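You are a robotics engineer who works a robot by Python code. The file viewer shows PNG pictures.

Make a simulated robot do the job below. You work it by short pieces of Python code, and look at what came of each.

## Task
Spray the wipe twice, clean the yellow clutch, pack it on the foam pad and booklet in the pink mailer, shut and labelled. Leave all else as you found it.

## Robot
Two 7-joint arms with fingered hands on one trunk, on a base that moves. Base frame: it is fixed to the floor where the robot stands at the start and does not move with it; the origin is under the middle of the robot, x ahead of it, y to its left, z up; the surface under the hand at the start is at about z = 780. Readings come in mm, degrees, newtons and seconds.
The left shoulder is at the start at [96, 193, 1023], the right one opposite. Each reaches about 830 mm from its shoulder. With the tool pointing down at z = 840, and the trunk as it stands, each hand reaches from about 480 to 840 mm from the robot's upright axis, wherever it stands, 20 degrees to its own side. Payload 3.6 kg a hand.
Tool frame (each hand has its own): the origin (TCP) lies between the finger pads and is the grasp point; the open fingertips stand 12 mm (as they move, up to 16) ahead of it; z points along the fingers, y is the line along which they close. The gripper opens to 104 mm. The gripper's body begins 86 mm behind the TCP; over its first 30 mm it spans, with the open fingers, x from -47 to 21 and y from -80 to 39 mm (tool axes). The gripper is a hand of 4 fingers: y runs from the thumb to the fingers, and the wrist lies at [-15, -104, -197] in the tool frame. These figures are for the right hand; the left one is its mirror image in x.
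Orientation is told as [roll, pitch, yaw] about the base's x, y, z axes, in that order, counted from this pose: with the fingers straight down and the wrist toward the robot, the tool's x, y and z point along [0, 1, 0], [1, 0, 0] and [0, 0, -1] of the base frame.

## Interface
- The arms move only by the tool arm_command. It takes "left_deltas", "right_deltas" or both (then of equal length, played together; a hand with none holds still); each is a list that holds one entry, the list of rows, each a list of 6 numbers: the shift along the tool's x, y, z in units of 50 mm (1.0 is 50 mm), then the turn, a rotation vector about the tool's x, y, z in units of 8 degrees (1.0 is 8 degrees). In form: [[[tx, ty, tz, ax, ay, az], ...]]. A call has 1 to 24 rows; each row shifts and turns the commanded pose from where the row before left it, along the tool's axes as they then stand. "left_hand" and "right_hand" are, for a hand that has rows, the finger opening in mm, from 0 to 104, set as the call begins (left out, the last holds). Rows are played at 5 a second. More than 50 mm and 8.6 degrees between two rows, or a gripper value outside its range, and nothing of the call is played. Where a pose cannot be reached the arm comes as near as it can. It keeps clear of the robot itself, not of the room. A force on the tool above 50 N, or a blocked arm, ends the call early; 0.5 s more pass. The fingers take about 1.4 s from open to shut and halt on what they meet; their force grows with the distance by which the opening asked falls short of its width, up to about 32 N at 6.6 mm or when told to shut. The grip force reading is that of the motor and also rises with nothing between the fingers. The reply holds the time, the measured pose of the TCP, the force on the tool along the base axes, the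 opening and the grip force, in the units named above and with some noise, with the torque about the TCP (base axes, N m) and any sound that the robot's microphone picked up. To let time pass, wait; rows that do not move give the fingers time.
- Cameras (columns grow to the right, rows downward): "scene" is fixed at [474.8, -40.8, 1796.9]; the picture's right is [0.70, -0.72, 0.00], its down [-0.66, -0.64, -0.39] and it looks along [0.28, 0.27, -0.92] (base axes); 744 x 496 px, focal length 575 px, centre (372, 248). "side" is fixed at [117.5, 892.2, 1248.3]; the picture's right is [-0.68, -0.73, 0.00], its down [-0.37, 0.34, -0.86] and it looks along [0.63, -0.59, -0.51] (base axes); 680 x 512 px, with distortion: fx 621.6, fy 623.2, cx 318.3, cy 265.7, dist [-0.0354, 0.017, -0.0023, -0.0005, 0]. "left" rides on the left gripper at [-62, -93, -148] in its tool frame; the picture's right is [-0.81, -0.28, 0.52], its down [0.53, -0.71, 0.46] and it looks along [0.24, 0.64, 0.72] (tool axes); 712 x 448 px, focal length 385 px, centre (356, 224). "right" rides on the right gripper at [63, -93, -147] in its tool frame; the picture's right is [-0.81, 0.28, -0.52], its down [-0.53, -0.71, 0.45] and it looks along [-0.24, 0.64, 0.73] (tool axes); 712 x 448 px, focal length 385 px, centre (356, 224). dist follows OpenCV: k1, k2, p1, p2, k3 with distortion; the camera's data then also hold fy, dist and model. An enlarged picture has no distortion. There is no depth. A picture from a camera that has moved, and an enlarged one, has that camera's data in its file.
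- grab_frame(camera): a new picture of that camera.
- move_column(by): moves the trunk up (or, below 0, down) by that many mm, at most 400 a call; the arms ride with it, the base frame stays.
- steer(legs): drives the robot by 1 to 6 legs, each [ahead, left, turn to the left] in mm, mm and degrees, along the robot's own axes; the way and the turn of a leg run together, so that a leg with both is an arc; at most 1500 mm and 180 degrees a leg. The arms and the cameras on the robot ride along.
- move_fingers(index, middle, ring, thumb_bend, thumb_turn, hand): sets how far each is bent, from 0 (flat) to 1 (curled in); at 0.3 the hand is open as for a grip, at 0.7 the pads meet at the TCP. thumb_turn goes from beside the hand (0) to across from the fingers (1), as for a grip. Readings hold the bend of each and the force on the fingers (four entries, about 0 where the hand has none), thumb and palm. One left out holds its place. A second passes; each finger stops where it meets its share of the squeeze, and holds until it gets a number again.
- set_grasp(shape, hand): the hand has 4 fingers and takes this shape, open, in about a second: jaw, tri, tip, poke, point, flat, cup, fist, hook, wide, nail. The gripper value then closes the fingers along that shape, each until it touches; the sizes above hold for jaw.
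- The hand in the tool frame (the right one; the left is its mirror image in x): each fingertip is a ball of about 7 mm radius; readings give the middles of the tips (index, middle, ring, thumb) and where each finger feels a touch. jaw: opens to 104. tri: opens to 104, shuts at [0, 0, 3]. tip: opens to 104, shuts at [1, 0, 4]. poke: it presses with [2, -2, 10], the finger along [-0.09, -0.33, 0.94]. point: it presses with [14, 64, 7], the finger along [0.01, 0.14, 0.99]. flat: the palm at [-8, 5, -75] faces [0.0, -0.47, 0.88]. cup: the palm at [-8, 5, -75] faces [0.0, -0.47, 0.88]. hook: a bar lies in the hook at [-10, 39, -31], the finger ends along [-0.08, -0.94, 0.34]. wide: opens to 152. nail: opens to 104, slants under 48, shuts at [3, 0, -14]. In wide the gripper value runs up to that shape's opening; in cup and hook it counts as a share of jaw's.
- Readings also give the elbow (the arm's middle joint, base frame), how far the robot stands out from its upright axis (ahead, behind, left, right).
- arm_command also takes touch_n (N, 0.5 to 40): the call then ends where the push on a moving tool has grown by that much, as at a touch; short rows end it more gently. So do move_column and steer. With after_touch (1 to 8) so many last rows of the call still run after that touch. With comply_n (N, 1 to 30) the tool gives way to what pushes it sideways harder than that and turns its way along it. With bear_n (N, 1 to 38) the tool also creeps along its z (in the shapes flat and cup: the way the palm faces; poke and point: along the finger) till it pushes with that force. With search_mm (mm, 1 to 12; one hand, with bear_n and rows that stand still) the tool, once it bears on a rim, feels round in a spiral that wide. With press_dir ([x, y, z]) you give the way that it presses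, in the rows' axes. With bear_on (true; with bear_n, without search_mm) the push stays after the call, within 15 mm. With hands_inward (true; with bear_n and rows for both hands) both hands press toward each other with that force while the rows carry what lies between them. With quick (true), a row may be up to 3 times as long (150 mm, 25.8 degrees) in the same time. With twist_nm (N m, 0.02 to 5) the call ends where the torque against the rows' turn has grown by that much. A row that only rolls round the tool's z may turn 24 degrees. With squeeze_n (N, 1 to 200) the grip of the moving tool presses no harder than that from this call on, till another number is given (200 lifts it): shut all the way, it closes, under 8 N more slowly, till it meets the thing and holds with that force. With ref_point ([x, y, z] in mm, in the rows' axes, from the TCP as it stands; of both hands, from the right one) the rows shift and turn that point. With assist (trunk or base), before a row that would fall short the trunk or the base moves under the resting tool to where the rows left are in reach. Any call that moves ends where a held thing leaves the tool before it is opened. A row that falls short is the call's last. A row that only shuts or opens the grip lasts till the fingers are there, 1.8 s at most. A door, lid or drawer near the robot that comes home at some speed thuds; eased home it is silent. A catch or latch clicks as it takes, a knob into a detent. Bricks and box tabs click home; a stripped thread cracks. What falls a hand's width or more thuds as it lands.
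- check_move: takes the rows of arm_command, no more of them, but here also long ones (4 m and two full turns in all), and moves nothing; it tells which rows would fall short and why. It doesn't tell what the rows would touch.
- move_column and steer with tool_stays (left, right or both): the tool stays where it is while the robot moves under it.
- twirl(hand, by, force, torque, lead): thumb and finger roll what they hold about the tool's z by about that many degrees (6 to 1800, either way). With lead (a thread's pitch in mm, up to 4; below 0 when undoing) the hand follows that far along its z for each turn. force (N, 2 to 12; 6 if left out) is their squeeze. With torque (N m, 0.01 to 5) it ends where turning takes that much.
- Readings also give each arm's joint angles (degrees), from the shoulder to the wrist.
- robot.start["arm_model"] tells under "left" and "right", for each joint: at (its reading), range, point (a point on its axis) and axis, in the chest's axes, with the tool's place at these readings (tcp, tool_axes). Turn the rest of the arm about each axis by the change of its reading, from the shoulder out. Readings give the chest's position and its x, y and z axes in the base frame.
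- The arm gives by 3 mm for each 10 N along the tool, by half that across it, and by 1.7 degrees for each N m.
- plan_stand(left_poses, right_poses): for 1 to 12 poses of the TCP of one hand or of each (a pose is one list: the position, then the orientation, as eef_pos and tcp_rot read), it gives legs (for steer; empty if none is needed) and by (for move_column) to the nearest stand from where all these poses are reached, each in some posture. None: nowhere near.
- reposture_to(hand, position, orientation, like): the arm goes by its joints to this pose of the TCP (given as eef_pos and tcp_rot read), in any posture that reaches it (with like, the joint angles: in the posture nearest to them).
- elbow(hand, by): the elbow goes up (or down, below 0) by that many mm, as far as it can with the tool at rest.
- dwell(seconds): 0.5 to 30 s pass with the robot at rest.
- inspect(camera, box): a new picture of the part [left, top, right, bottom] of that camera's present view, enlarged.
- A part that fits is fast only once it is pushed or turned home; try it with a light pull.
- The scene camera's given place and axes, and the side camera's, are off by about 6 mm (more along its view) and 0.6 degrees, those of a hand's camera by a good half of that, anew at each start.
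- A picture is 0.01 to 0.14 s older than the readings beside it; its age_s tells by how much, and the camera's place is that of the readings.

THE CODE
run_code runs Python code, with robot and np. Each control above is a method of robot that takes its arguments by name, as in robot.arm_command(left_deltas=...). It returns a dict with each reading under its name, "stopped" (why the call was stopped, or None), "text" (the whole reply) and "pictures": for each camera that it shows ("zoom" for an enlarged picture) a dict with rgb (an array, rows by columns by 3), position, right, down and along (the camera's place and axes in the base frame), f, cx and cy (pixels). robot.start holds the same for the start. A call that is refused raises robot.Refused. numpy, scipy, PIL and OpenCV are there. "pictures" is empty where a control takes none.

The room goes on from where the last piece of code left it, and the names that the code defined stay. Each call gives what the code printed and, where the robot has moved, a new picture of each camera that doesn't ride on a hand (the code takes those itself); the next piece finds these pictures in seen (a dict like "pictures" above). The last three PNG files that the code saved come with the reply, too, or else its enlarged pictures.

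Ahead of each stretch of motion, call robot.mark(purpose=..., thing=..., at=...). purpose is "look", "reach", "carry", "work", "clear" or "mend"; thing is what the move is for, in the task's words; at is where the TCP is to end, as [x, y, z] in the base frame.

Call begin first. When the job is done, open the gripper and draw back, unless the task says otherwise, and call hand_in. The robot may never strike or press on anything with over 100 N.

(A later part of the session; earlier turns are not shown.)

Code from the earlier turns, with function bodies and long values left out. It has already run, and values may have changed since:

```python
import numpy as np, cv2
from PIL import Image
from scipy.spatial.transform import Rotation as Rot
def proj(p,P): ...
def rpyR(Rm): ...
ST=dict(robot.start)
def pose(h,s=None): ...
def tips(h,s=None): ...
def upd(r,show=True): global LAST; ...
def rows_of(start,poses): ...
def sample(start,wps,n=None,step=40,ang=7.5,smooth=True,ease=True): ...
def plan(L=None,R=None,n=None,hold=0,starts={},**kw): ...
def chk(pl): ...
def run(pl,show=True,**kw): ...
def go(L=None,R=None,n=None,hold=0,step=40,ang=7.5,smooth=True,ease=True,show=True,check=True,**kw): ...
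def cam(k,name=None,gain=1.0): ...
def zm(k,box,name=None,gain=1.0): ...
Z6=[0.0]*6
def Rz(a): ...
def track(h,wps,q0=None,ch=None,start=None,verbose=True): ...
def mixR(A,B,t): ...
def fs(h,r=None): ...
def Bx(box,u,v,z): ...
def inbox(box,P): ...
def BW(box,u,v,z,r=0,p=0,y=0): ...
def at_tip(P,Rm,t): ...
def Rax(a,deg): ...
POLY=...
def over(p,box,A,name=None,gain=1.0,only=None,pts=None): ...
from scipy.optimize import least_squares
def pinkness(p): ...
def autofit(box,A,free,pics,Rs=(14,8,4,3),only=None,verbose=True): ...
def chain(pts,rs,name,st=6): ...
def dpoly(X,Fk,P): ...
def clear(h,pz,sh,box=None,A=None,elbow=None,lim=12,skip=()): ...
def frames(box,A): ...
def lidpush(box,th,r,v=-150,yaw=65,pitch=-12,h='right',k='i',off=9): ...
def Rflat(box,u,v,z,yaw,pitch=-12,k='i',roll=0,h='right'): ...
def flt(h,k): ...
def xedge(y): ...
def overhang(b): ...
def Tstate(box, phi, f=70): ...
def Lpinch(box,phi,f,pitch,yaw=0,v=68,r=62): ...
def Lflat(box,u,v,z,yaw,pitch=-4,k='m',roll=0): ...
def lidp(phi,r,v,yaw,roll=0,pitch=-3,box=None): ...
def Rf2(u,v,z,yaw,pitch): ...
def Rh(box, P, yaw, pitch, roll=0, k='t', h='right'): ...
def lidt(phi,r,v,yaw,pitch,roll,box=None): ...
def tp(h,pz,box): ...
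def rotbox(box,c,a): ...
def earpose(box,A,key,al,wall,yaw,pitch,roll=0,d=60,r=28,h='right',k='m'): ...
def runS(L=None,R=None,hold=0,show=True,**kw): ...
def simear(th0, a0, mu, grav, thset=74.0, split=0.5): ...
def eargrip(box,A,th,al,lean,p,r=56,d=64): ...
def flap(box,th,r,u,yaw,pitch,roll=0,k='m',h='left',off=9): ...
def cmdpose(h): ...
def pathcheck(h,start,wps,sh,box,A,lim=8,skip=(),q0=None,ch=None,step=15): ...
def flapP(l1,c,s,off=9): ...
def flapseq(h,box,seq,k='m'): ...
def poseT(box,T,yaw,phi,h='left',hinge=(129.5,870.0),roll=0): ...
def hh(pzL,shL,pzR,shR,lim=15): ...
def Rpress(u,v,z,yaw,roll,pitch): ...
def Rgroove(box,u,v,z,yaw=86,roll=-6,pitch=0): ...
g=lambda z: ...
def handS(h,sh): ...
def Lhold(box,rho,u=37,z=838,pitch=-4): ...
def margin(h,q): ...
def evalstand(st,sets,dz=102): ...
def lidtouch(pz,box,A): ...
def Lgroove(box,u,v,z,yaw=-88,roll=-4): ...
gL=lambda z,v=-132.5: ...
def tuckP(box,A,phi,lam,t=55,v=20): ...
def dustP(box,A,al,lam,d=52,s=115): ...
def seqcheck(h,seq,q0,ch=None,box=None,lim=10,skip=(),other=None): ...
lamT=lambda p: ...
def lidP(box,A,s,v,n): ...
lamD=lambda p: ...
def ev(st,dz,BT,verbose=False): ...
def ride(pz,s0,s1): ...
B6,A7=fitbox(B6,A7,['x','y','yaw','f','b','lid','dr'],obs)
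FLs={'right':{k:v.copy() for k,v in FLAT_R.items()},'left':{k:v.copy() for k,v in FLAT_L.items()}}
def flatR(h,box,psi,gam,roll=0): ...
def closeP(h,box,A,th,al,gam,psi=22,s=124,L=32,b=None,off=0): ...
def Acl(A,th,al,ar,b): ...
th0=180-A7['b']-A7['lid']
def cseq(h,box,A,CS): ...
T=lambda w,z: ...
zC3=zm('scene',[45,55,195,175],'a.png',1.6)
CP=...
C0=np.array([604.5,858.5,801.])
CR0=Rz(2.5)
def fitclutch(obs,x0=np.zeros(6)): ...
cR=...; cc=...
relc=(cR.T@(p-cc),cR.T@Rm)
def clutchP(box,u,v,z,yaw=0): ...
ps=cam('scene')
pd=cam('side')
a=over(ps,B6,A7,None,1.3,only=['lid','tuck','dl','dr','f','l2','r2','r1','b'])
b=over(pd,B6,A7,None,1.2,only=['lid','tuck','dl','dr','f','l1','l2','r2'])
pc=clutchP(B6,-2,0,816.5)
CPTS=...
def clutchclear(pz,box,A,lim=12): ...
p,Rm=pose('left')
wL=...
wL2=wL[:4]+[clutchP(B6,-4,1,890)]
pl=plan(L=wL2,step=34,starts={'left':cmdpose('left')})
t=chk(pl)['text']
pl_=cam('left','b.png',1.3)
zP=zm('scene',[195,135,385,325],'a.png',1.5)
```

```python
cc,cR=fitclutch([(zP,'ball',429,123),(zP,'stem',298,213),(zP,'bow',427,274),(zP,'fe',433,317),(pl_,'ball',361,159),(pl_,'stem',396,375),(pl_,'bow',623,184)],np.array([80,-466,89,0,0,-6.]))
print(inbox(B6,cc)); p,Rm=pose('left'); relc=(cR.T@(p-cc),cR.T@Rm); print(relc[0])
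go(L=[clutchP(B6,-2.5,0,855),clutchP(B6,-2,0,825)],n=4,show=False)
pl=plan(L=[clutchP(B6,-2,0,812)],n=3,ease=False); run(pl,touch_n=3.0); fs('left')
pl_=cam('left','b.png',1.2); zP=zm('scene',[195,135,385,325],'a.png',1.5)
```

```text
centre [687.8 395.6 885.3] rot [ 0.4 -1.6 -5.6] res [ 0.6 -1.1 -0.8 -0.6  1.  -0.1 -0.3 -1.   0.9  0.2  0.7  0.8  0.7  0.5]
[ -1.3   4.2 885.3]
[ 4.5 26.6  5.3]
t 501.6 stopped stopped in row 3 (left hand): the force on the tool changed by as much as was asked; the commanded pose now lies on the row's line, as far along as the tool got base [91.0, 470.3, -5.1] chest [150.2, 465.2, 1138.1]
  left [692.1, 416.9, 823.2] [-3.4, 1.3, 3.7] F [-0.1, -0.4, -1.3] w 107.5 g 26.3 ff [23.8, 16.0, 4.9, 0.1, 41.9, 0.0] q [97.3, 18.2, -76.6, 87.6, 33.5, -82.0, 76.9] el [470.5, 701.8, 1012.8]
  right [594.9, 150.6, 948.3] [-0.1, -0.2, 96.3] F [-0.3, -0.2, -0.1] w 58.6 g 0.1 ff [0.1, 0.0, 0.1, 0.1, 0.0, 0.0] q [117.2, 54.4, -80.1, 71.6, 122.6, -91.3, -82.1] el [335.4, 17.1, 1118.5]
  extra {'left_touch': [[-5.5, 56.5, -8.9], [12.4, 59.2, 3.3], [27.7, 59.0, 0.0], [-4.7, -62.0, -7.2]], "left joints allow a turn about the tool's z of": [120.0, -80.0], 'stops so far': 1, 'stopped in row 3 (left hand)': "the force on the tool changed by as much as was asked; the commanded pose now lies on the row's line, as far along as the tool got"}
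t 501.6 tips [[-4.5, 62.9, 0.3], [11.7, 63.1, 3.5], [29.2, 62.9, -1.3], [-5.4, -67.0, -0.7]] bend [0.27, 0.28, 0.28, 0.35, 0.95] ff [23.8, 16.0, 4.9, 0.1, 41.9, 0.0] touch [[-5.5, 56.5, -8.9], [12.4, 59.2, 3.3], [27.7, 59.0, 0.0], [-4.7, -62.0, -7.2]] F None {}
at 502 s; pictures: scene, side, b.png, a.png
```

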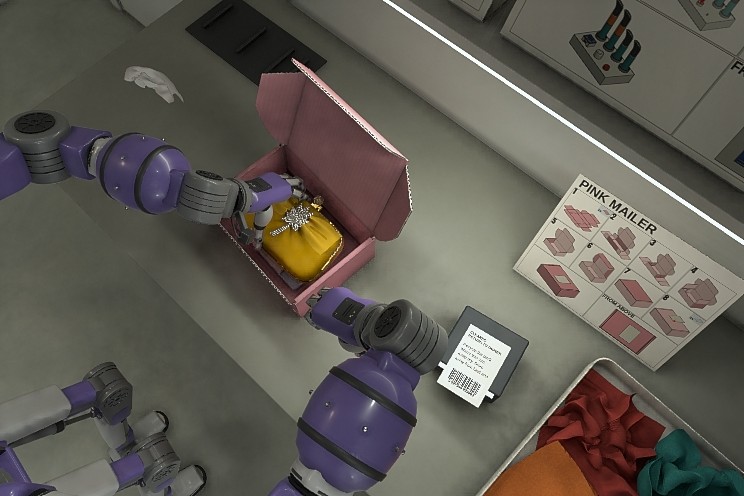

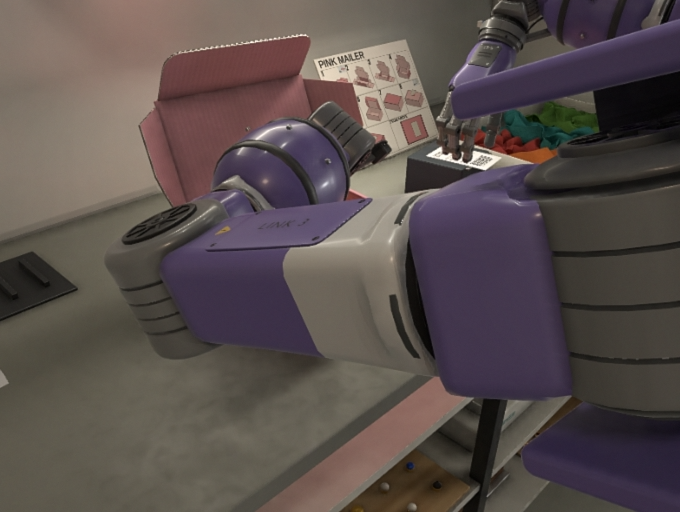

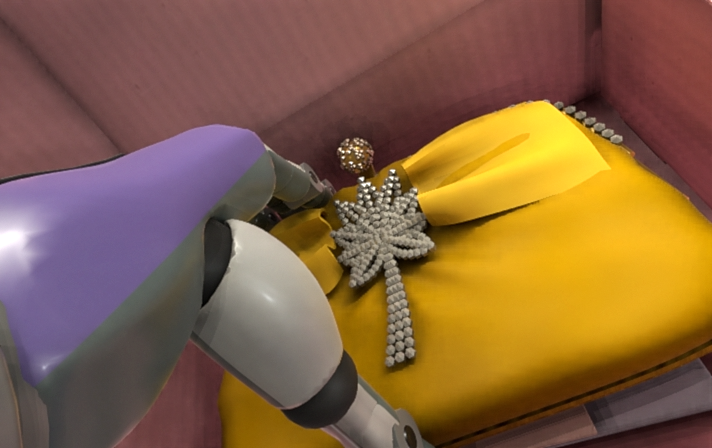

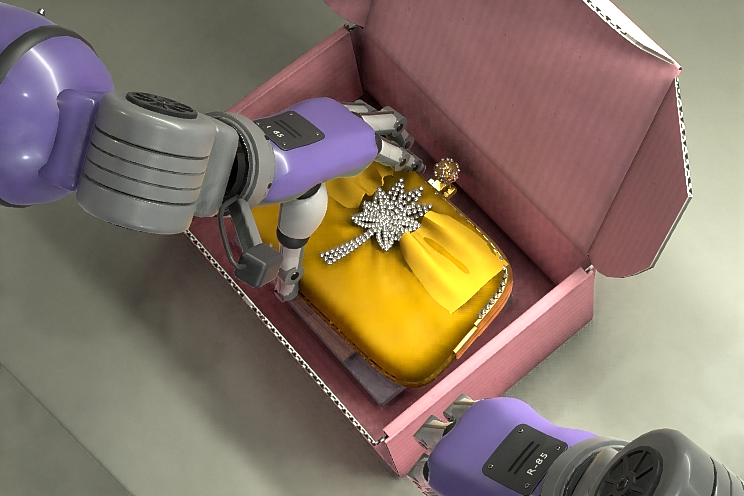

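```python
cc,cR=fitclutch([(zP,'ball',447,172),(zP,'stem',327,258),(zP,'bow',455,314),(zP,'fe',456,354),(pl_,'ball',355,155),(pl_,'stem',400,360),(pl_,'bow',610,169)],np.array([80,-466,16,0,0,-6.]))
print(inbox(B6,cc),'ball',inbox(B6,cc+cR@CR0.T@(np.array(CP['ball'])-C0))); p,Rm=pose('left'); print(inbox(B6,p),np.round(inbox(B6,tips('left')),1))
```

```text
centre [691.1 388.6 820.2] rot [ 3.   1.6 -3.2] res [ 0.6 -2.  -0.8 -0.9 -0.5  0.1  1.2 -0.6  1.   0.9  0.4  0.4  1.4  0.5]
[  2.5  -2.6 820.2] ball [ 77.6   6.1 834.4]
[  1.6  25.7 823.2] [[ 64.5  29.5 821.7]
 [ 62.5  45.4 817.6]
 [ 60.1  62.9 821.3]
 [-64.1  11.6 825.7]]
at 502 s; pictures: none, as the robot has not moved
```

```python
p,Rm=pose('left'); du=Rz(B6[1])@np.array([1.,0,0]); dv=Rz(B6[1])@np.array([0,1.,0])
Rn=Rax(du,-1.5)@Rm
S=[(p-4.5*du+1.5*dv,Rm),(p-5*du+2*dv-[0,0,4.5],Rn)]
run({'left_deltas':[rows_of((p,Rm),S)+[Z6]*2]}); print(LAST.get('left_mean force'))
robot.mark(purpose='clear',thing='yellow clutch',at=[float(x) for x in BW(B6,0,30,900)[0]])
p,Rm=pose('left')
run({'left_deltas':[rows_of((p,Rm),[(p-1.5*du+[0,0,1],Rm)])+[Z6]*2]},left_hand=136); fs('left')
pl_=cam('left','b.png',1.2); zP=zm('scene',[195,135,385,325],'a.png',1.5)
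```

```text
t 502.4 stopped None base [91.0, 470.3, -5.1] chest [150.0, 465.1, 1138.1]
  left [689.8, 418.8, 823.9] [-4.6, 1.0, 3.8] F [-0.3, 0.4, 5.7] w 107.4 g 26.4 ff [24.4, 15.2, 5.4, 0.0, 42.4, 0.0] q [96.4, 19.4, -76.1, 89.4, 33.0, -81.5, 77.8] el [469.3, 707.1, 1007.7]
  right [594.7, 150.5, 948.4] [-0.1, -0.1, 96.4] F [0.7, -0.3, -0.2] w 58.6 g 0.0 ff [0.0, 0.1, 0.0, 0.0, 0.0, 0.1] q [117.2, 54.4, -80.1, 71.6, 122.6, -91.3, -82.1] el [335.4, 17.1, 1118.5]
  extra {'left_mean force': [0.35, -0.07, 5.88], 'left_touch': [[-6.2, 56.5, -8.5], [12.1, 58.6, 1.5], [27.6, 59.1, 0.1], [-6.4, -60.7, -7.6]], 'right_mean force': [-0.25, 0.01, -0.02], "left joints allow a turn about the tool's z of": [120.0, -80.0], 'stops so far': 1}
[0.35, -0.07, 5.88]
t 503.5 stopped None base [90.9, 470.4, -5.1] chest [150.4, 465.1, 1138.0]
  left [686.7, 420.8, 819.3] [-4.5, 1.6, 3.7] F [1.4, -0.2, 0.0] w 137.2 g 0.0 ff [0.0, 0.0, 0.1, 0.1, 1.3, 0.1] q [96.2, 19.5, -76.2, 89.6, 33.2, -81.6, 77.8] el [467.3, 708.1, 1005.8]
  right [595.0, 150.6, 948.2] [-0.1, -0.1, 96.4] F [0.2, 0.8, 0.2] w 58.6 g 0.0 ff [0.1, 0.1, 0.1, 0.0, 0.0, 0.0] q [117.2, 54.4, -80.1, 71.6, 122.6, -91.3, -82.1] el [335.4, 17.1, 1118.5]
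  extra {'left_mean force': [1.29, -0.08, 2.56], 'left_touch': [None, None, None, [2.4, -86.2, -4.8]], 'right_mean force': [0.17, 0.08, 0.05], "left joints allow a turn about the tool's z of": [120.0, -90.0], 'stops so far': 1}
t 503.5 tips [[-6.3, 74.3, -7.3], [11.9, 72.6, -4.9], [27.8, 73.8, -9.0], [-3.1, -77.5, -8.6]] bend [0.21, 0.22, 0.21, 0.0, 1.0] ff [0.0, 0.0, 0.1, 0.1, 1.3, 0.1] touch [None, None, None, [2.4, -86.2, -4.8]] F [1.29, -0.08, 2.56] {}
at 504 s; pictures: scene, side, b.png, a.png
```

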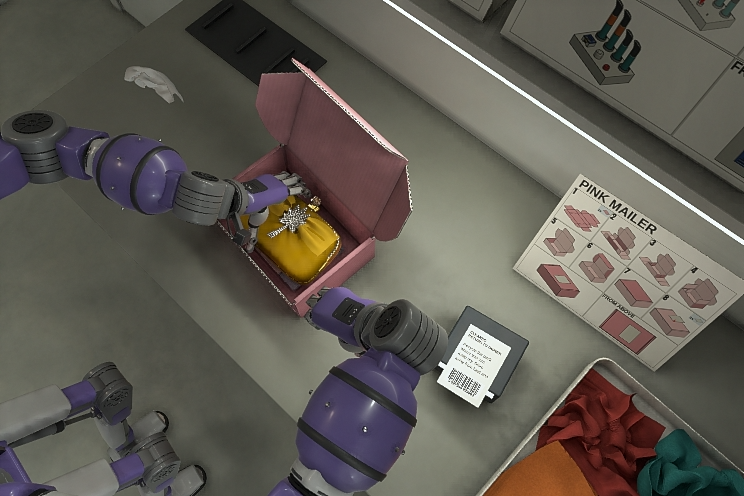

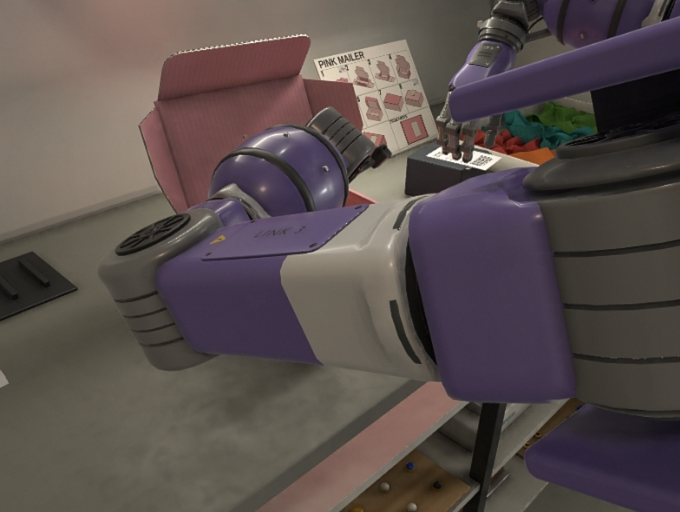

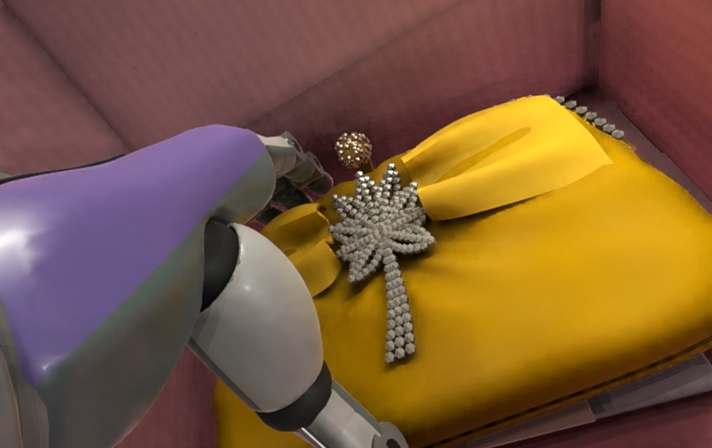

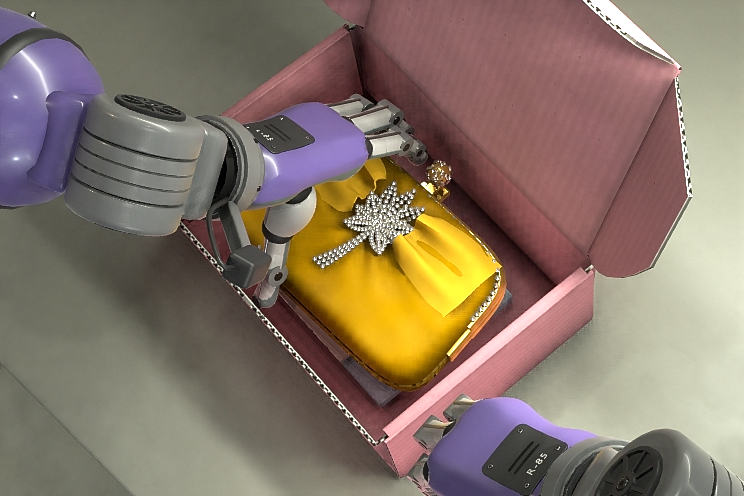

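```python
preL=closeP('left',B6,A7,th0,46,27,off=42); preR=closeP('right',B6,A7,th0,30,27,off=42)
p,Rm=pose('left')
wL=[(p+5*du+[0,0,22],Rm),(p+4*du+[0,0,62],Rm),(Bx(B6,-8,70,935),mixR(Rm,preL[1],0.22)),(Bx(B6,15,150,1010),mixR(Rm,preL[1],0.7)),preL]
qL=pathcheck('left',pose('left'),wL,136.,B6,A7,lim=12,skip=('pad','table','base','clutch'))
pR,RR=pose('right')
wR=[(pR*0.55+preR[0]*0.45+[-5,-10,12],mixR(RR,preR[1],0.55)),preR]
qR=pathcheck('right',pose('right'),wR,60.,B6,A7,lim=15)
pl=plan(L=wL,R=wR,step=40,ang=8.0); t=chk(pl)['text']
print(max(np.linalg.norm(np.array(pl[k][0])[:,3:],axis=1).max()*8 for k in pl), [clear(h,pz,'flat',B6,A7,lim=30) for h,pz in(('left',preL),('right',preR))])
```

```text
(0, [0.0, 29.0, 833.0], 0, ['f:t 7', 'b:i 8', 'b:m 11', 'b:r 12'])
(1, [1.0, 29.0, 848.0], 0, ['f:t 9', 'b:i 8', 'b:m 11', 'lid:i 11'])
(2, [1.0, 29.0, 863.0], 0, ['f:t 9', 'b:i 10', 'lid:i 11'])
(15, [3.0, 127.0, 990.0], 0, ['dl:r 9'])
(16, [6.0, 135.0, 996.0], 0, ['dl:m 10', 'dl:r 7'])
(17, [9.0, 141.0, 1002.0], 0, ['dl:i 10', 'dl:m 7', 'dl:r 4'])
(18, [13.0, 147.0, 1008.0], 0, ['dl:i 7', 'dl:m 5', 'dl:r 2'])
(19, [17.0, 153.0, 1012.0], 0, ['dl:i 4', 'dl:m 2', 'dl:r 2'])
(20, [22.0, 157.0, 1017.0], 0, ['dl:i -0', 'dl:m -1', 'dl:r 1'])
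(21, [28.0, 162.0, 1021.0], 0, ['dl:i -5', 'dl:m -5', 'dl:r 1'])
(22, [36.0, 166.0, 1025.0], 0, ['dl:i -7', 'dl:m -5', 'dl:r 2'])
(23, [43.0, 170.0, 1028.0], 0, ['dl:i -1', 'dl:m -0', 'dl:r 5'])
(24, [52.0, 174.0, 1031.0], 0, ['dl:i 6', 'dl:m 5', 'dl:r 10'])
(25, [61.0, 177.0, 1034.0], 0, ['dl:i 12', 'dl:m 11'])
left end q [ 78.4  42.6 -28.5  84.1  94.5 -50.6  71.5]
(35, [71.0, -197.0, 1023.0], 0, ['dr:i 13', 'dr:m 13', 'dr:r 15'])
(36, [78.0, -193.0, 1024.0], 0, ['dr:i 8', 'dr:m 8', 'dr:r 10'])
right end q [111.   53.8 -84.5  63.9 154.3 -42.4  33.3]
20 rows: every row is in reach
left fingertips at the last pose, as now bent (base frame): [[831.0, 576.0, 1005.0], [822.0, 573.0, 991.0], [814.0, 577.0, 976.0], [693.0, 568.0, 1072.0]]
right fingertips at the last pose, as now bent (base frame): [[788.0, 191.0, 1013.0], [780.0, 191.0, 998.0], [772.0, 188.0, 983.0], [720.0, 202.0, 1042.0]]
7.692174271846161 [[], []]
at 504 s; pictures: scene, side
```

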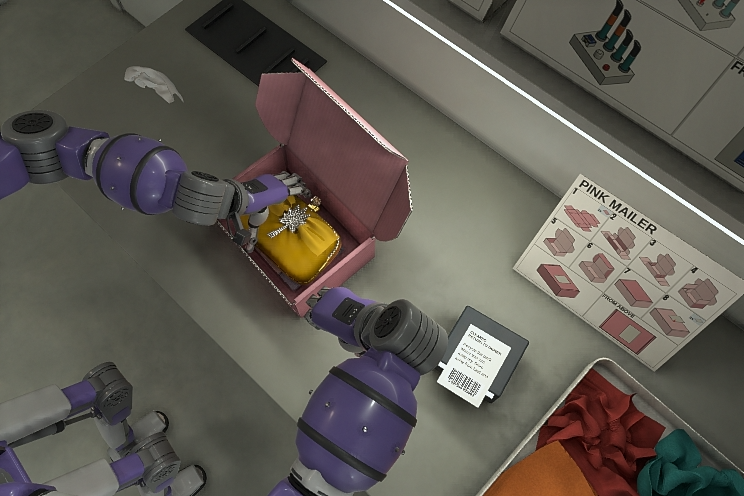

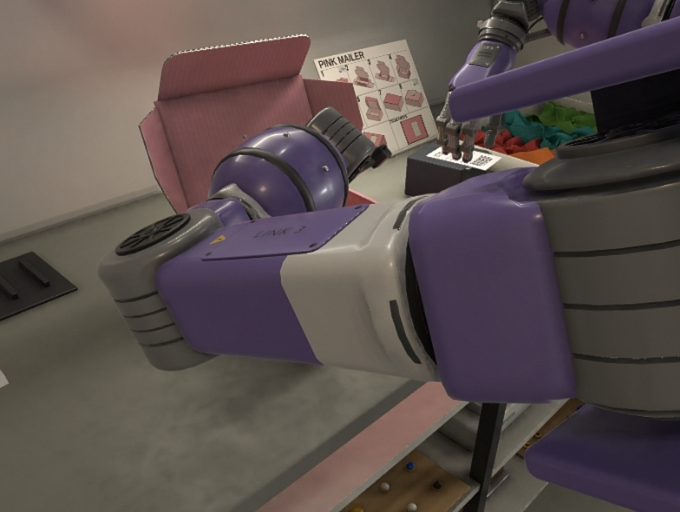

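```python
def back(h,pz,d,psi=22,gam=27): return (pz[0]-d*flatR(h,B6,psi,gam)[1],pz[1])
preL=back('left',closeP('left',B6,A7,th0,46,27,off=14),62); preR=back('right',closeP('right',B6,A7,th0,30,27,off=14),62)
wL=[(p+5*du+[0,0,22],Rm),(p+3*du+[0,0,62],Rm),(Bx(B6,-22,72,940),mixR(Rm,preL[1],0.2)),(Bx(B6,-22,150,1020),mixR(Rm,preL[1],0.68)),preL]
print(inbox(B6,preL[0]),inbox(B6,preR[0]))
qL=pathcheck('left',pose('left'),wL,136.,B6,A7,lim=16,skip=('pad','table','base','clutch'))
wR=[(pR*0.5+preR[0]*0.5+[-5,-5,8],mixR(RR,preR[1],0.5)),preR]
qR=pathcheck('right',pose('right'),wR,60.,B6,A7,lim=16)
pl=plan(L=wL,R=wR,step=40,ang=8.0); t=chk(pl)['text']
print(max(np.linalg.norm(np.array(pl[k][0])[:,3:],axis=1).max()*8 for k in pl), [clear(h,pz,'flat',B6,A7,lim=40) for h,pz in(('left',preL),('right',preR))])
```

```text
[   0.1  174.3 1064.7] [  17.1 -190.7 1055.2]
(0, [0.0, 29.0, 833.0], 0, ['f:t 7', 'b:i 8', 'b:m 11', 'b:r 12'])
(1, [1.0, 29.0, 848.0], 0, ['f:t 9', 'b:i 8', 'b:m 11', 'b:r 12', 'lid:i 11', 'lid:m 13', 'lid:r 16'])
(2, [0.0, 29.0, 863.0], 0, ['f:t 9', 'b:i 10', 'b:m 13', 'b:r 14', 'lid:i 11', 'lid:m 14', 'lid:r 15'])
(3, [-1.0, 29.0, 877.0], 0, ['f:t 12', 'b:i 13', 'b:m 15', 'lid:i 13', 'lid:m 15'])
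left end q [ 73.1  52.4 -26.3 101.8  92.9 -47.8  84.5]
right end q [116.6  66.6 -89.3  85.  151.7 -35.4  40.9]
20 rows: every row is in reach
left fingertips at the last pose, as now bent (base frame): [[771.0, 578.0, 1036.0], [762.0, 574.0, 1021.0], [754.0, 579.0, 1007.0], [633.0, 570.0, 1103.0]]
right fingertips at the last pose, as now bent (base frame): [[728.0, 197.0, 1044.0], [720.0, 198.0, 1029.0], [712.0, 194.0, 1014.0], [660.0, 209.0, 1073.0]]
7.692174271846059 [['dl:i 40', 'dl:m 30', 'dl:r 39'], ['dr:m 30', 'dr:r 40']]
at 504 s; pictures: scene, side
```

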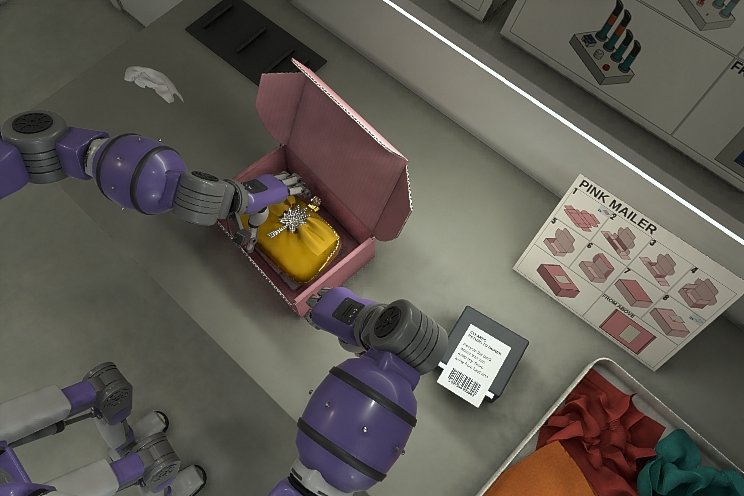

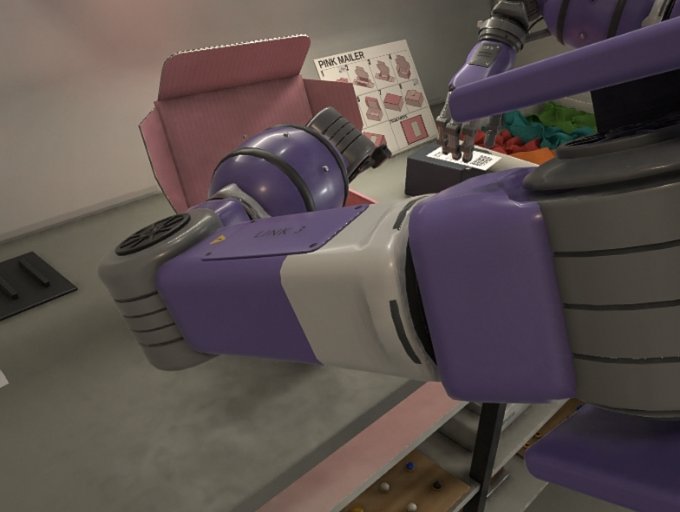

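```python
robot.mark(purpose='reach',thing='pink mailer: both dust flaps',at=[float(x) for x in preL[0]])
run(pl,squeeze_n=200)
upd(robot.set_grasp(shape='flat',hand='left'),False); fs('left')
upd(robot.set_grasp(shape='flat',hand='right'),False); fs('right')
ps=cam('scene'); pd=cam('side'); pl_=cam('left'); pr=cam('right')
zP=zm('scene',[195,135,385,325],'a.png',1.5)
Image.fromarray(np.vstack([over(pl_,B6,A7,None,1.2),over(pr,B6,A7,None,1.2)])).save('b.png')
```

```text
t 508.7 stopped None base [91.0, 470.3, -5.1] chest [150.4, 464.2, 1138.8]
  left [700.4, 565.9, 1064.7] [-87.1, 27.1, 3.2] F [-0.5, 0.3, -0.3] w 138.3 g 0.0 ff [0.0, 0.0, 0.0, 0.0, 0.0, 0.0] q [71.8, 51.0, -24.1, 102.0, 91.3, -49.4, 85.1] el [357.0, 874.5, 990.8]
  right [691.2, 199.4, 1054.6] [86.8, 26.7, -10.7] F [0.5, -0.1, -0.2] w 58.6 g 0.0 ff [0.1, 0.0, 0.1, 0.0, 0.0, 0.0] q [100.9, 65.4, -67.6, 85.1, 137.4, -39.3, 49.9] el [272.5, -14.0, 1085.0]
  extra {"left joints allow a turn about the tool's z of": [140.0, -110.0], "right joints allow a turn about the tool's z of": [80.0, -110.0], 'stops so far': 1}
t 509.6 tips [[-10.8, 95.2, -24.1], [11.6, 104.6, -18.9], [31.4, 95.5, -20.5], [-55.6, 49.1, -45.9]] bend [0.01, 0.01, 0.03, 0.33, 0.1] ff [0.1, 0.0, 0.1, 0.0, 0.0, 0.1] touch None F None {}
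t 510.5 tips [[11.5, 94.7, -22.2], [-11.1, 100.4, -13.4], [-31.9, 94.3, -20.1], [46.8, 53.0, -45.0]] bend [0.03, 0.04, 0.04, 0.33, 0.17] ff [0.0, 0.0, 0.0, 0.1, 0.0, 0.0] touch None F None {}
at 510 s; pictures: scene, side, a.png, b.png
```

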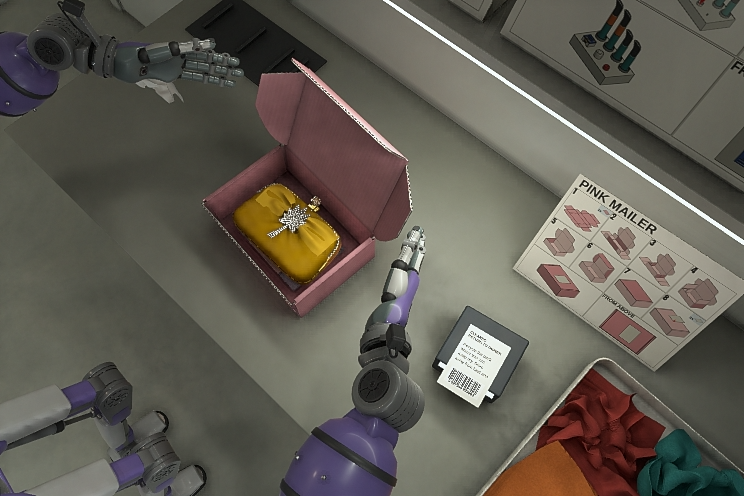

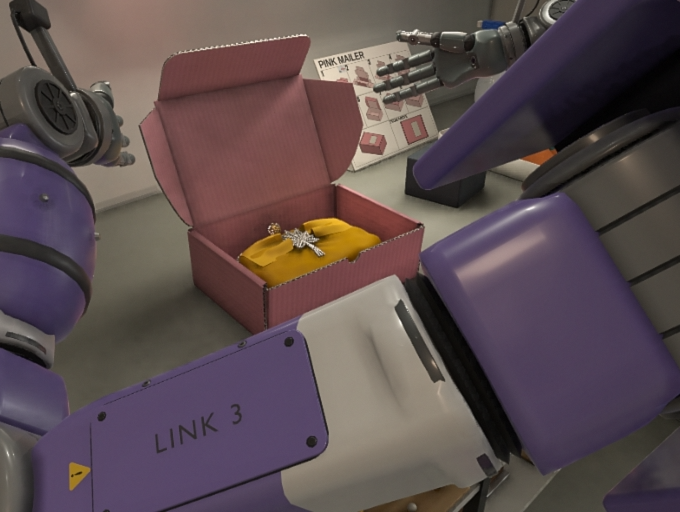

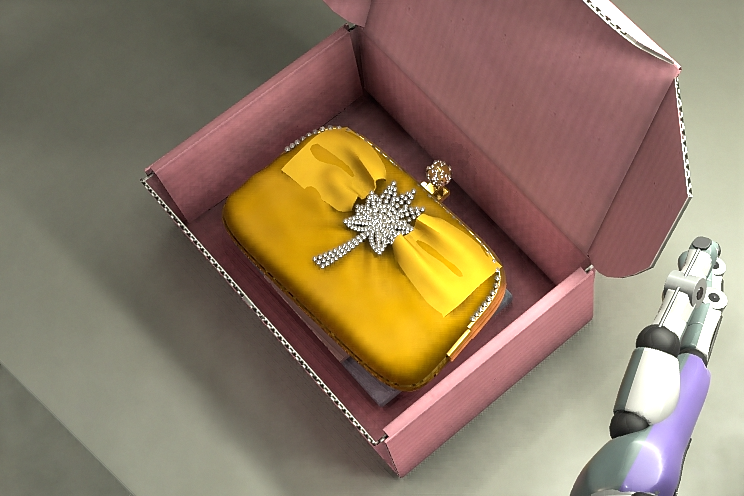

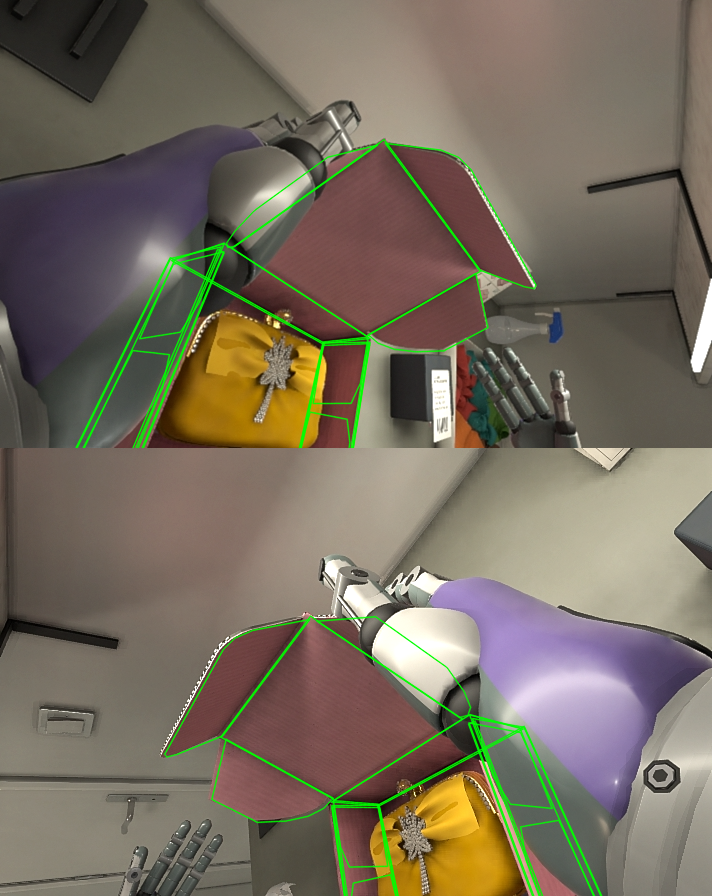

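```python
B7,A8=autofit(B6,A7,['x','y','yaw','lid','tuck','dl','dr','b'],[ps,pd,pl_,pr],Rs=(5,3,3),only=['lid','tuck','dl','dr','l1','l2','r1','r2','f'])
zl=zm('left',[300,250,520,400],'a.png',1.3); zr=zm('right',[190,260,410,410],'b.png',1.3)
Image.fromarray(np.vstack([over(zl,B7,A8,None,1.3,only=['lid','dr','r2','r3']),over(zr,B7,A8,None,1.3,only=['lid','dl','l2','l3'])])).save('a.png')
b=over(pd,B7,A8,None,1.2,only=['lid','tuck','dl','dr','f','l1','l2','r2']); Image.fromarray(b[20:340,120:440]).resize((960,960),Image.LANCZOS).save('b.png')
over(zP,B7,A8,'c.png',1.4,only=['lid','tuck','dl','dr','f','l2','r2','r1'])
```

```text
{'x': 688.0, 'y': 392.8, 'yaw': -4.1, 'lid': -17.1, 'tuck': 56.7, 'dl': 45.6, 'dr': 31.6, 'b': 81.8} n 305 med 1.12 {'dr': 43, 'r2': 22, 'r1': 42, 'dl': 39, 'lid': 18, 'f': 16, 'tuck': 79, 'l1': 32, 'l2': 14}
at 510 s; pictures: a.png, b.png, c.png
```

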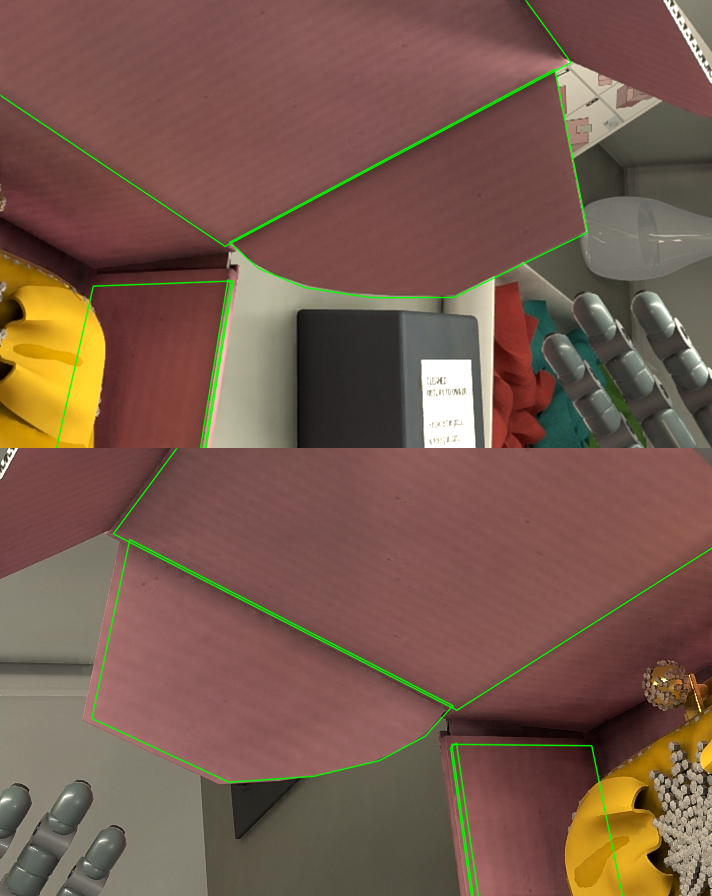

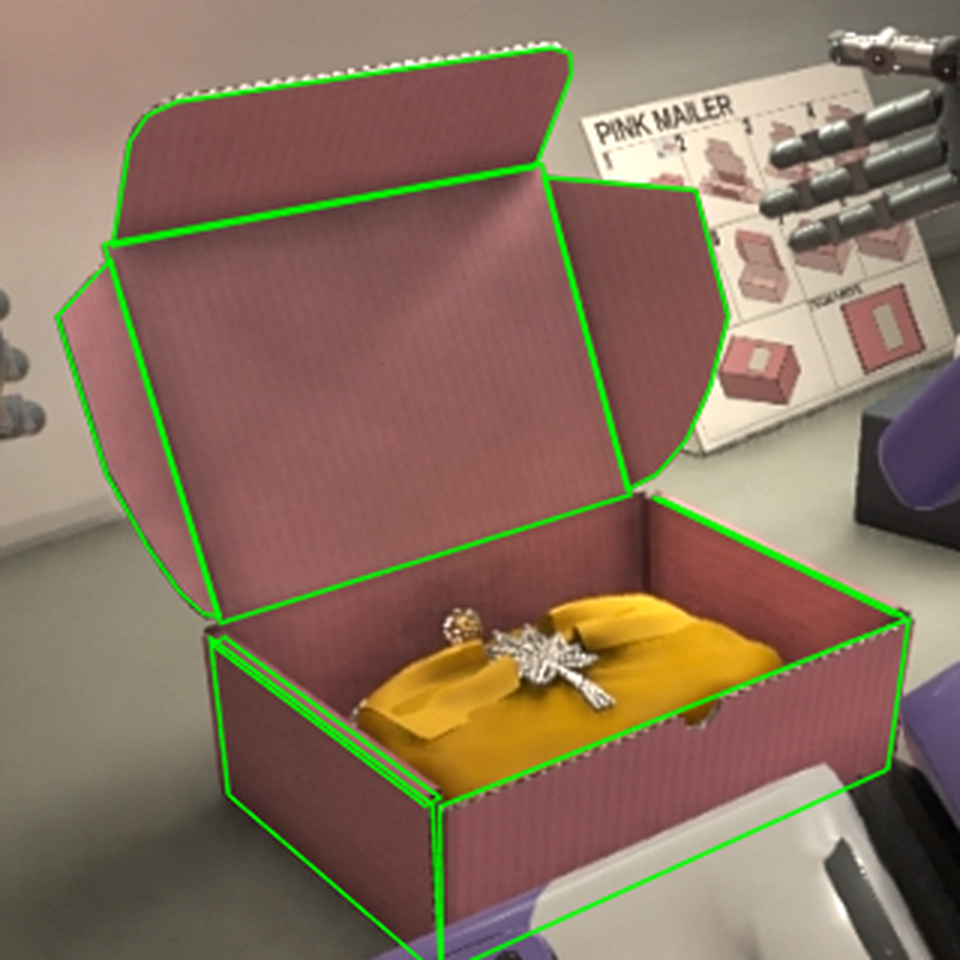

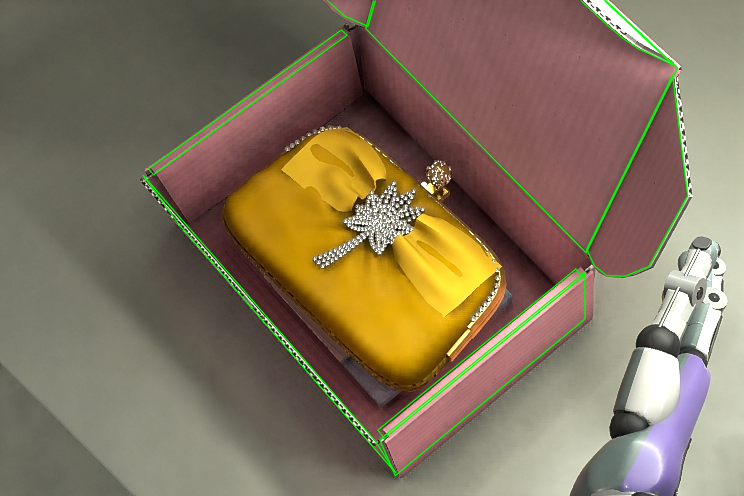

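```python
B7=(np.array([688.2,392.3]),-4.0); A8={**A8,'b':82.5,'lid':-18.3}
FLs['left']={'i':np.array([-11,96,-24.3]),'m':np.array([11.4,105.3,-19]),'r':np.array([32,96.3,-22.5]),'t':np.array([-55.6,49.1,-45.9])}
FLs['right']={'i':np.array([11.4,96,-23.2]),'m':np.array([-10.8,101.6,-14.7]),'r':np.array([-31.9,96.5,-22.4]),'t':np.array([46.8,53,-45.])}
def closeP(h,box,A,th,al,gam,psi=17,s=124,L=32,b=None,off=0,ds=0):
    b=A['b'] if b is None else b; k='dl' if h=='left' else 'dr'; sg=1 if h=='left' else -1
    A_={**A,'b':b,'lid':180-th-b,k:al}; F=frames(box,A_)[k]; Rm,f,m=flatR(h,box,psi,gam)
    fe=FLs[h]['m']-[FLs[h]['m'][0],31,-78]; fe/=np.linalg.norm(fe); me=Rm@np.array([0,-fe[2],fe[1]]); fe=Rm@fe
    vv=Rz(box[1])@np.array([0,sg,0.])
    P1=(F@np.array([172+s,sg*195,-3,1]))[:3]+L*fe-8.3*me
    P2=(F@np.array([172+s,sg*(195-L),-3-7.3,1]))[:3]
    P=P1 if (F[:3,2]@fe<0) else P2
    return at_tip(P+off*vv,Rm,FLs[h]['m'])
th0=180-A8['b']-A8['lid']; print(th0)
CS=[(th0,46,31,26,82.5,12),(th0,46,31,26,82.5,0),(th0,52,45,26,82.5,0),(th0-1,60,58,26,82.5,0),(th0-3,71,71,26,83,0),(109,82,82,26,84,0),(102,91,91,26,86,0),(92,96,96,27,88,0),(82,98,98,28,89,0),(72,98,98,29,89,0),(62,98,98,31,89,0),(52,98,98,33,89,0),(44,98,98,34,89,0),(37,98,98,35,89,0)]
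for h in('left','right'):
    sq=cseq(h,B7,A8,CS); q,_=track(h,[sq[0][1]]); seqcheck(h,sq,q,box=B7,lim=14)
    print([np.round(inbox(B7,pz[0]+pz[1]@FLs[h]['m'])).tolist() for _,pz,_,_ in sq])
```

```text
115.8
left q [ 77.1  42.7 -31.2  94.7  78.8 -46.   88.5] err 0.0 0.0 elbow [391.2 837.7 980.6] wrist [ 628.5  709.9 1086.1]
116 [ 749.  528. 1038.] [-85.  25.   8.] q [ 77.  43. -31.  95.  79. -46.  88.] err 0.0 el [391. 838. 981.] ['dl:i 10', 'dl:m 11', 'dl:r 8'] 
116 [ 748.  516. 1038.] [-85.  25.   8.] q [ 78.  42. -32.  95.  76. -46.  91.] err 0.0 el [395. 832. 979.] ['dl:i -0', 'dl:m -0', 'dl:r -3'] 
116 [ 743.  510. 1040.] [-85.  25.   8.] q [ 77.  42. -32.  97.  75. -46.  93.] err 0.0 el [394. 833. 979.] ['dl:i -0', 'dl:m -0', 'dl:r -3'] 
115 [ 735.  502. 1043.] [-85.  25.   8.] q [ 77.  42. -33.  99.  73. -46.  96.] err 0.0 el [393. 833. 978.] ['dl:i -1', 'dl:m -0', 'dl:r -3'] 
113 [ 724.  494. 1046.] [-85.  25.   8.] q [ 77.  42. -33. 103.  70. -46. 100.] err 0.0 el [391. 834. 977.] ['dl:i 0', 'dl:m -0', 'dl:r -2'] 
109 [ 710.  488. 1048.] [-85.  25.   8.] q [ 76.  43. -33. 106.  67. -47. 104.] err 0.0 el [387. 837. 975.] ['dl:i 2', 'dl:m -0', 'dl:r -0'] 
102 [ 689.  483. 1048.] [-85.  25.   8.] q [ 73.  44. -32. 112.  64. -47. 108.] err 0.0 el [379. 844. 972.] ['dl:i 3', 'dl:m -0', 'dl:r 2'] 
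92 [ 664.  481. 1045.] [-84.  26.   8.] q [ 71.  46. -31. 117.  62. -48. 113.] err 0.0 el [367. 853. 969.] ['dl:i 3', 'dl:m -0', 'dl:r 3'] 
82 [ 642.  481. 1038.] [-84.  27.   9.] q [ 68.  48. -30. 122.  60. -49. 117.] err 0.0 el [354. 862. 966.] ['dl:i 2', 'dl:m -0', 'dl:r 4'] 
72 [ 624.  482. 1027.] [-84.  28.   9.] q [ 64.  50. -30. 126.  58. -48. 119.] err 0.0 el [341. 870. 964.] ['dl:i 2', 'dl:m -0', 'dl:r 4'] 
62 [ 609.  483. 1015.] [-83.  30.   9.] q [ 61.  51. -29. 128.  57. -48. 121.] err 0.0 el [331. 876. 962.] ['dl:i 1', 'dl:m -0', 'dl:r 5'] 
52 [ 597.  484. 1000.] [-83.  32.   9.] q [ 58.  52. -29. 130.  56. -48. 123.] err 0.0 el [320. 881. 960.] ['dl:i 1', 'dl:m -0', 'dl:r 5'] 
44 [590. 484. 985.] [-83.  33.   9.] q [ 56.  53. -29. 131.  55. -47. 123.] err 0.0 el [311. 884. 956.] ['dl:i 0', 'dl:m -0', 'dl:r 5'] 
37 [585. 485. 971.] [-82.  34.   9.] q [ 53.  53. -30. 131.  54. -46. 123.] err 0.0 el [305. 885. 954.] ['lid:i 13', 'dl:i 0', 'dl:m -0', 'dl:r 4'] 
[[136.0, 178.0, 984.0], [136.0, 166.0, 984.0], [131.0, 160.0, 986.0], [123.0, 152.0, 989.0], [113.0, 143.0, 992.0], [100.0, 136.0, 994.0], [79.0, 129.0, 994.0], [54.0, 125.0, 990.0], [31.0, 124.0, 981.0], [11.0, 124.0, 969.0], [-6.0, 124.0, 954.0], [-20.0, 124.0, 936.0], [-28.0, 124.0, 920.0], [-34.0, 124.0, 905.0]]
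right q [103.8  56.9 -73.4  81.1 128.4 -30.   56.4] err 0.0 0.0 elbow [ 316.5    9.5 1079.3] wrist [ 599.5   70.3 1077.9]
116 [ 744.  234. 1030.] [ 85.  25. -16.] q [104.  57. -73.  81. 128. -30.  56.] err 0.0 el [ 316.    9. 1079.] ['dr:i 13', 'dr:m 10', 'dr:r 11'] 
116 [ 745.  246. 1030.] [ 85.  25. -16.] q [105.  56. -75.  82. 127. -28.  59.] err 0.0 el [ 320.   11. 1081.] ['dr:i 2', 'dr:m -0', 'dr:r 0'] 
116 [ 733.  258. 1036.] [ 85.  25. -16.] q [107.  58. -78.  88. 124. -25.  64.] err 0.0 el [ 313.    5. 1088.] ['dr:i 2', 'dr:m -0', 'dr:r 0'] 
115 [ 722.  271. 1041.] [ 85.  25. -16.] q [109.  60. -81.  92. 120. -23.  70.] err 0.0 el [ 308.    2. 1096.] ['dr:i 2', 'dr:m -0', 'dr:r 0'] 
113 [ 711.  281. 1045.] [ 85.  25. -16.] q [112.  61. -84.  96. 116. -20.  75.] err 0.0 el [ 303.   -2. 1104.] ['dr:i 5', 'dr:m -0', 'dr:r 4'] 
109 [ 699.  290. 1047.] [ 85.  25. -16.] q [115.  62. -88. 100. 112. -18.  81.] err 0.0 el [ 297.   -6. 1111.] ['dr:i 6', 'dr:m -0', 'dr:r 5'] 
102 [ 679.  298. 1047.] [ 85.  25. -16.] q [118.  65. -93. 106. 105. -15.  90.] err 0.0 el [ 285.  -12. 1119.] ['dr:i 7', 'dr:m -0', 'dr:r 7'] 
92 [ 654.  303. 1043.] [ 84.  26. -16.] q [122.  68. -98. 112.  96. -13. 100.] err 0.0 el [ 270.  -19. 1127.] ['dr:i 7', 'dr:m -0', 'dr:r 8'] 
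82 [ 632.  306. 1036.] [ 84.  27. -17.] q [ 123.   71. -101.  117.   88.  -13.  109.] err 0.0 el [ 256.  -24. 1129.] ['dr:i 6', 'dr:m -0', 'dr:r 9'] 
72 [ 614.  307. 1026.] [ 84.  28. -17.] q [ 123.   73. -102.  120.   81.  -12.  115.] err 0.0 el [ 244.  -28. 1126.] ['dr:i 5', 'dr:m -0', 'dr:r 9'] 
62 [ 599.  308. 1013.] [ 83.  30. -17.] q [ 122.   75. -102.  123.   78.  -13.  119.] err 0.0 el [ 235.  -31. 1124.] ['dr:i 5', 'dr:m -0', 'dr:r 9'] 
52 [587. 309. 998.] [ 83.  32. -17.] q [ 120.   76. -103.  125.   75.  -13.  121.] err 0.0 el [ 228.  -33. 1120.] ['dr:i 4', 'dr:m -0', 'dr:r 9'] 
44 [579. 310. 983.] [ 83.  33. -17.] q [ 118.   76. -103.  125.   71.  -12.  124.] err 0.0 el [ 225.  -33. 1116.] ['dr:i 4', 'dr:m -0', 'dr:r 9'] 
37 [575. 310. 969.] [ 82.  34. -17.] q [ 116.   76. -103.  125.   69.  -11.  125.] err 0.0 el [ 225.  -33. 1113.] ['dr:i 4', 'dr:m -0', 'dr:r 9'] 
[[149.0, -188.0, 978.0], [149.0, -176.0, 978.0], [136.0, -165.0, 984.0], [124.0, -152.0, 988.0], [113.0, -143.0, 992.0], [100.0, -136.0, 994.0], [79.0, -129.0, 994.0], [54.0, -125.0, 990.0], [31.0, -124.0, 981.0], [11.0, -124.0, 969.0], [-6.0, -124.0, 954.0], [-20.0, -124.0, 936.0], [-28.0, -124.0, 920.0], [-34.0, -124.0, 905.0]]
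at 510 s; pictures: none, as the robot has not moved
```

```python
def cposes(h,box,A,CS): return [x[1] for x in cseq(h,box,A,CS)]
rows={}
for h in('left','right'):
    P=cposes(h,B7,A8,CS[:7]); app=sample(pose(h),[P[0]],n=3,ease=False); S=app+P[1:]
    rows[h+'_deltas']=[rows_of(pose(h),S)+[Z6]*2]
    for pz in app: print(clear(h,pz,'flat',B7,A8,lim=12))
robot.mark(purpose='work',thing='pink mailer: fold the dust flaps in and swing the lid down',at=[float(x) for x in cposes('left',B7,A8,CS[-1:])[0][0]])
t=chk(rows)['text']
if t.startswith('every'): run(rows); fs('left'); fs('right')
def look(B,A,free=('x','y','yaw','lid','dl','dr','b'),Rs=(10,5,3),only=['lid','tuck','dl','dr','l1','l2','r1','r2','f']):
    global ps,pd,pl_,pr
    ps=cam('scene'); pd=cam('side'); pl_=cam('left'); pr=cam('right')
    if free: B,A=autofit(B,A,list(free),[ps,pd,pl_,pr],Rs=Rs,only=only)
    on=['lid','tuck','dl','dr','f','l2','r2']
    a=over(ps,B,A,None,1.3,only=on); b=over(pd,B,A,None,1.2,only=on)
    Image.fromarray(np.hstack([a[40:350,170:460],b[30:340,130:450]])).resize((1525,775),Image.LANCZOS).save('a.png')
    Image.fromarray(np.vstack([over(pl_,B,A,None,1.2,only=on),over(pr,B,A,None,1.2,only=on)])).save('b.png')
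    print('theta',round(180-A['b']-A['lid'],1)); return B,A
B8,A9=look(B7,Acl(A8,102,91,91,85))
```

```text
[]
['dl:i 11', 'dl:m 10', 'dl:r 8']
['dl:i 9', 'dl:m 10', 'dl:r 7']
[]
['dr:m 11']
['dr:m 11']
11 rows: every row is in reach
left fingertips at the last pose, as now bent (base frame): [[777.0, 517.0, 1020.0], [777.0, 514.0, 996.0], [758.0, 519.0, 979.0], [751.0, 534.0, 1064.0]]
right fingertips at the last pose, as now bent (base frame): [[761.0, 252.0, 1019.0], [758.0, 260.0, 995.0], [742.0, 255.0, 979.0], [735.0, 239.0, 1069.0]]
t 513.2 stopped None base [91.0, 470.3, -5.1] chest [150.5, 464.2, 1138.4]
  left [687.1, 480.5, 1047.5] [-84.7, 25.2, 8.3] F [0.8, 2.4, -0.5] w 95.9 g 0.0 ff [0.3, 1.8, 0.5, 0.0, 0.0, 0.0] q [73.4, 43.9, -32.4, 112.0, 63.4, -47.1, 108.6] el [376.7, 847.0, 973.0]
  right [679.3, 297.0, 1046.3] [84.1, 25.6, -16.7] F [-0.8, -1.3, -0.9] w 95.9 g 0.1 ff [0.3, 0.3, 1.6, 0.0, 0.0, 0.0] q [120.9, 64.7, -95.8, 105.6, 106.2, -14.7, 89.1] el [285.9, -10.8, 1124.4]
  extra {'left_mean force': [0.62, 2.04, -0.26], 'left_touch': [None, [11.0, 105.9, -14.4], [31.5, 95.5, -17.6], None], 'right_mean force': [-0.56, -2.14, -0.72], 'right_touch': [None, [-10.9, 105.2, -13.9], [-33.5, 96.3, -18.2], None], "left joints allow a turn about the tool's z of": [360.0, -140.0], "right joints allow a turn about the tool's z of": [130.0, -150.0], 'stops so far': 1}
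t 513.2 tips [[-12.2, 96.1, -25.3], [11.3, 107.4, -21.0], [32.0, 98.4, -23.9], [-40.8, 55.8, -47.6]] bend [0.01, 0.0, 0.0, 0.7, 0.0] ff [0.3, 1.8, 0.5, 0.0, 0.0, 0.0] touch [None, [11.0, 105.9, -14.4], [31.5, 95.5, -17.6], None] F [0.62, 2.04, -0.26] {}
t 513.2 tips [[12.6, 95.6, -25.0], [-10.7, 106.8, -21.3], [-33.3, 97.8, -24.0], [39.7, 56.7, -46.5]] bend [0.0, 0.0, 0.0, 0.7, 0.0] ff [0.3, 0.3, 1.6, 0.0, 0.0, 0.0] touch [None, [-10.9, 105.2, -13.9], [-33.5, 96.3, -18.2], None] F [-0.56, -2.14, -0.72] {}
{'x': 688.4, 'y': 392.8, 'yaw': -4.2, 'lid': -24.4, 'dl': 81.4, 'dr': 76.8, 'b': 97.4} n 216 med 1.0 {'dr': 29, 'r2': 18, 'r1': 22, 'dl': 23, 'lid': 23, 'f': 6, 'tuck': 63, 'l1': 20, 'l2': 12}
theta 107.0
at 513 s; pictures: scene, side, a.png, b.png
```

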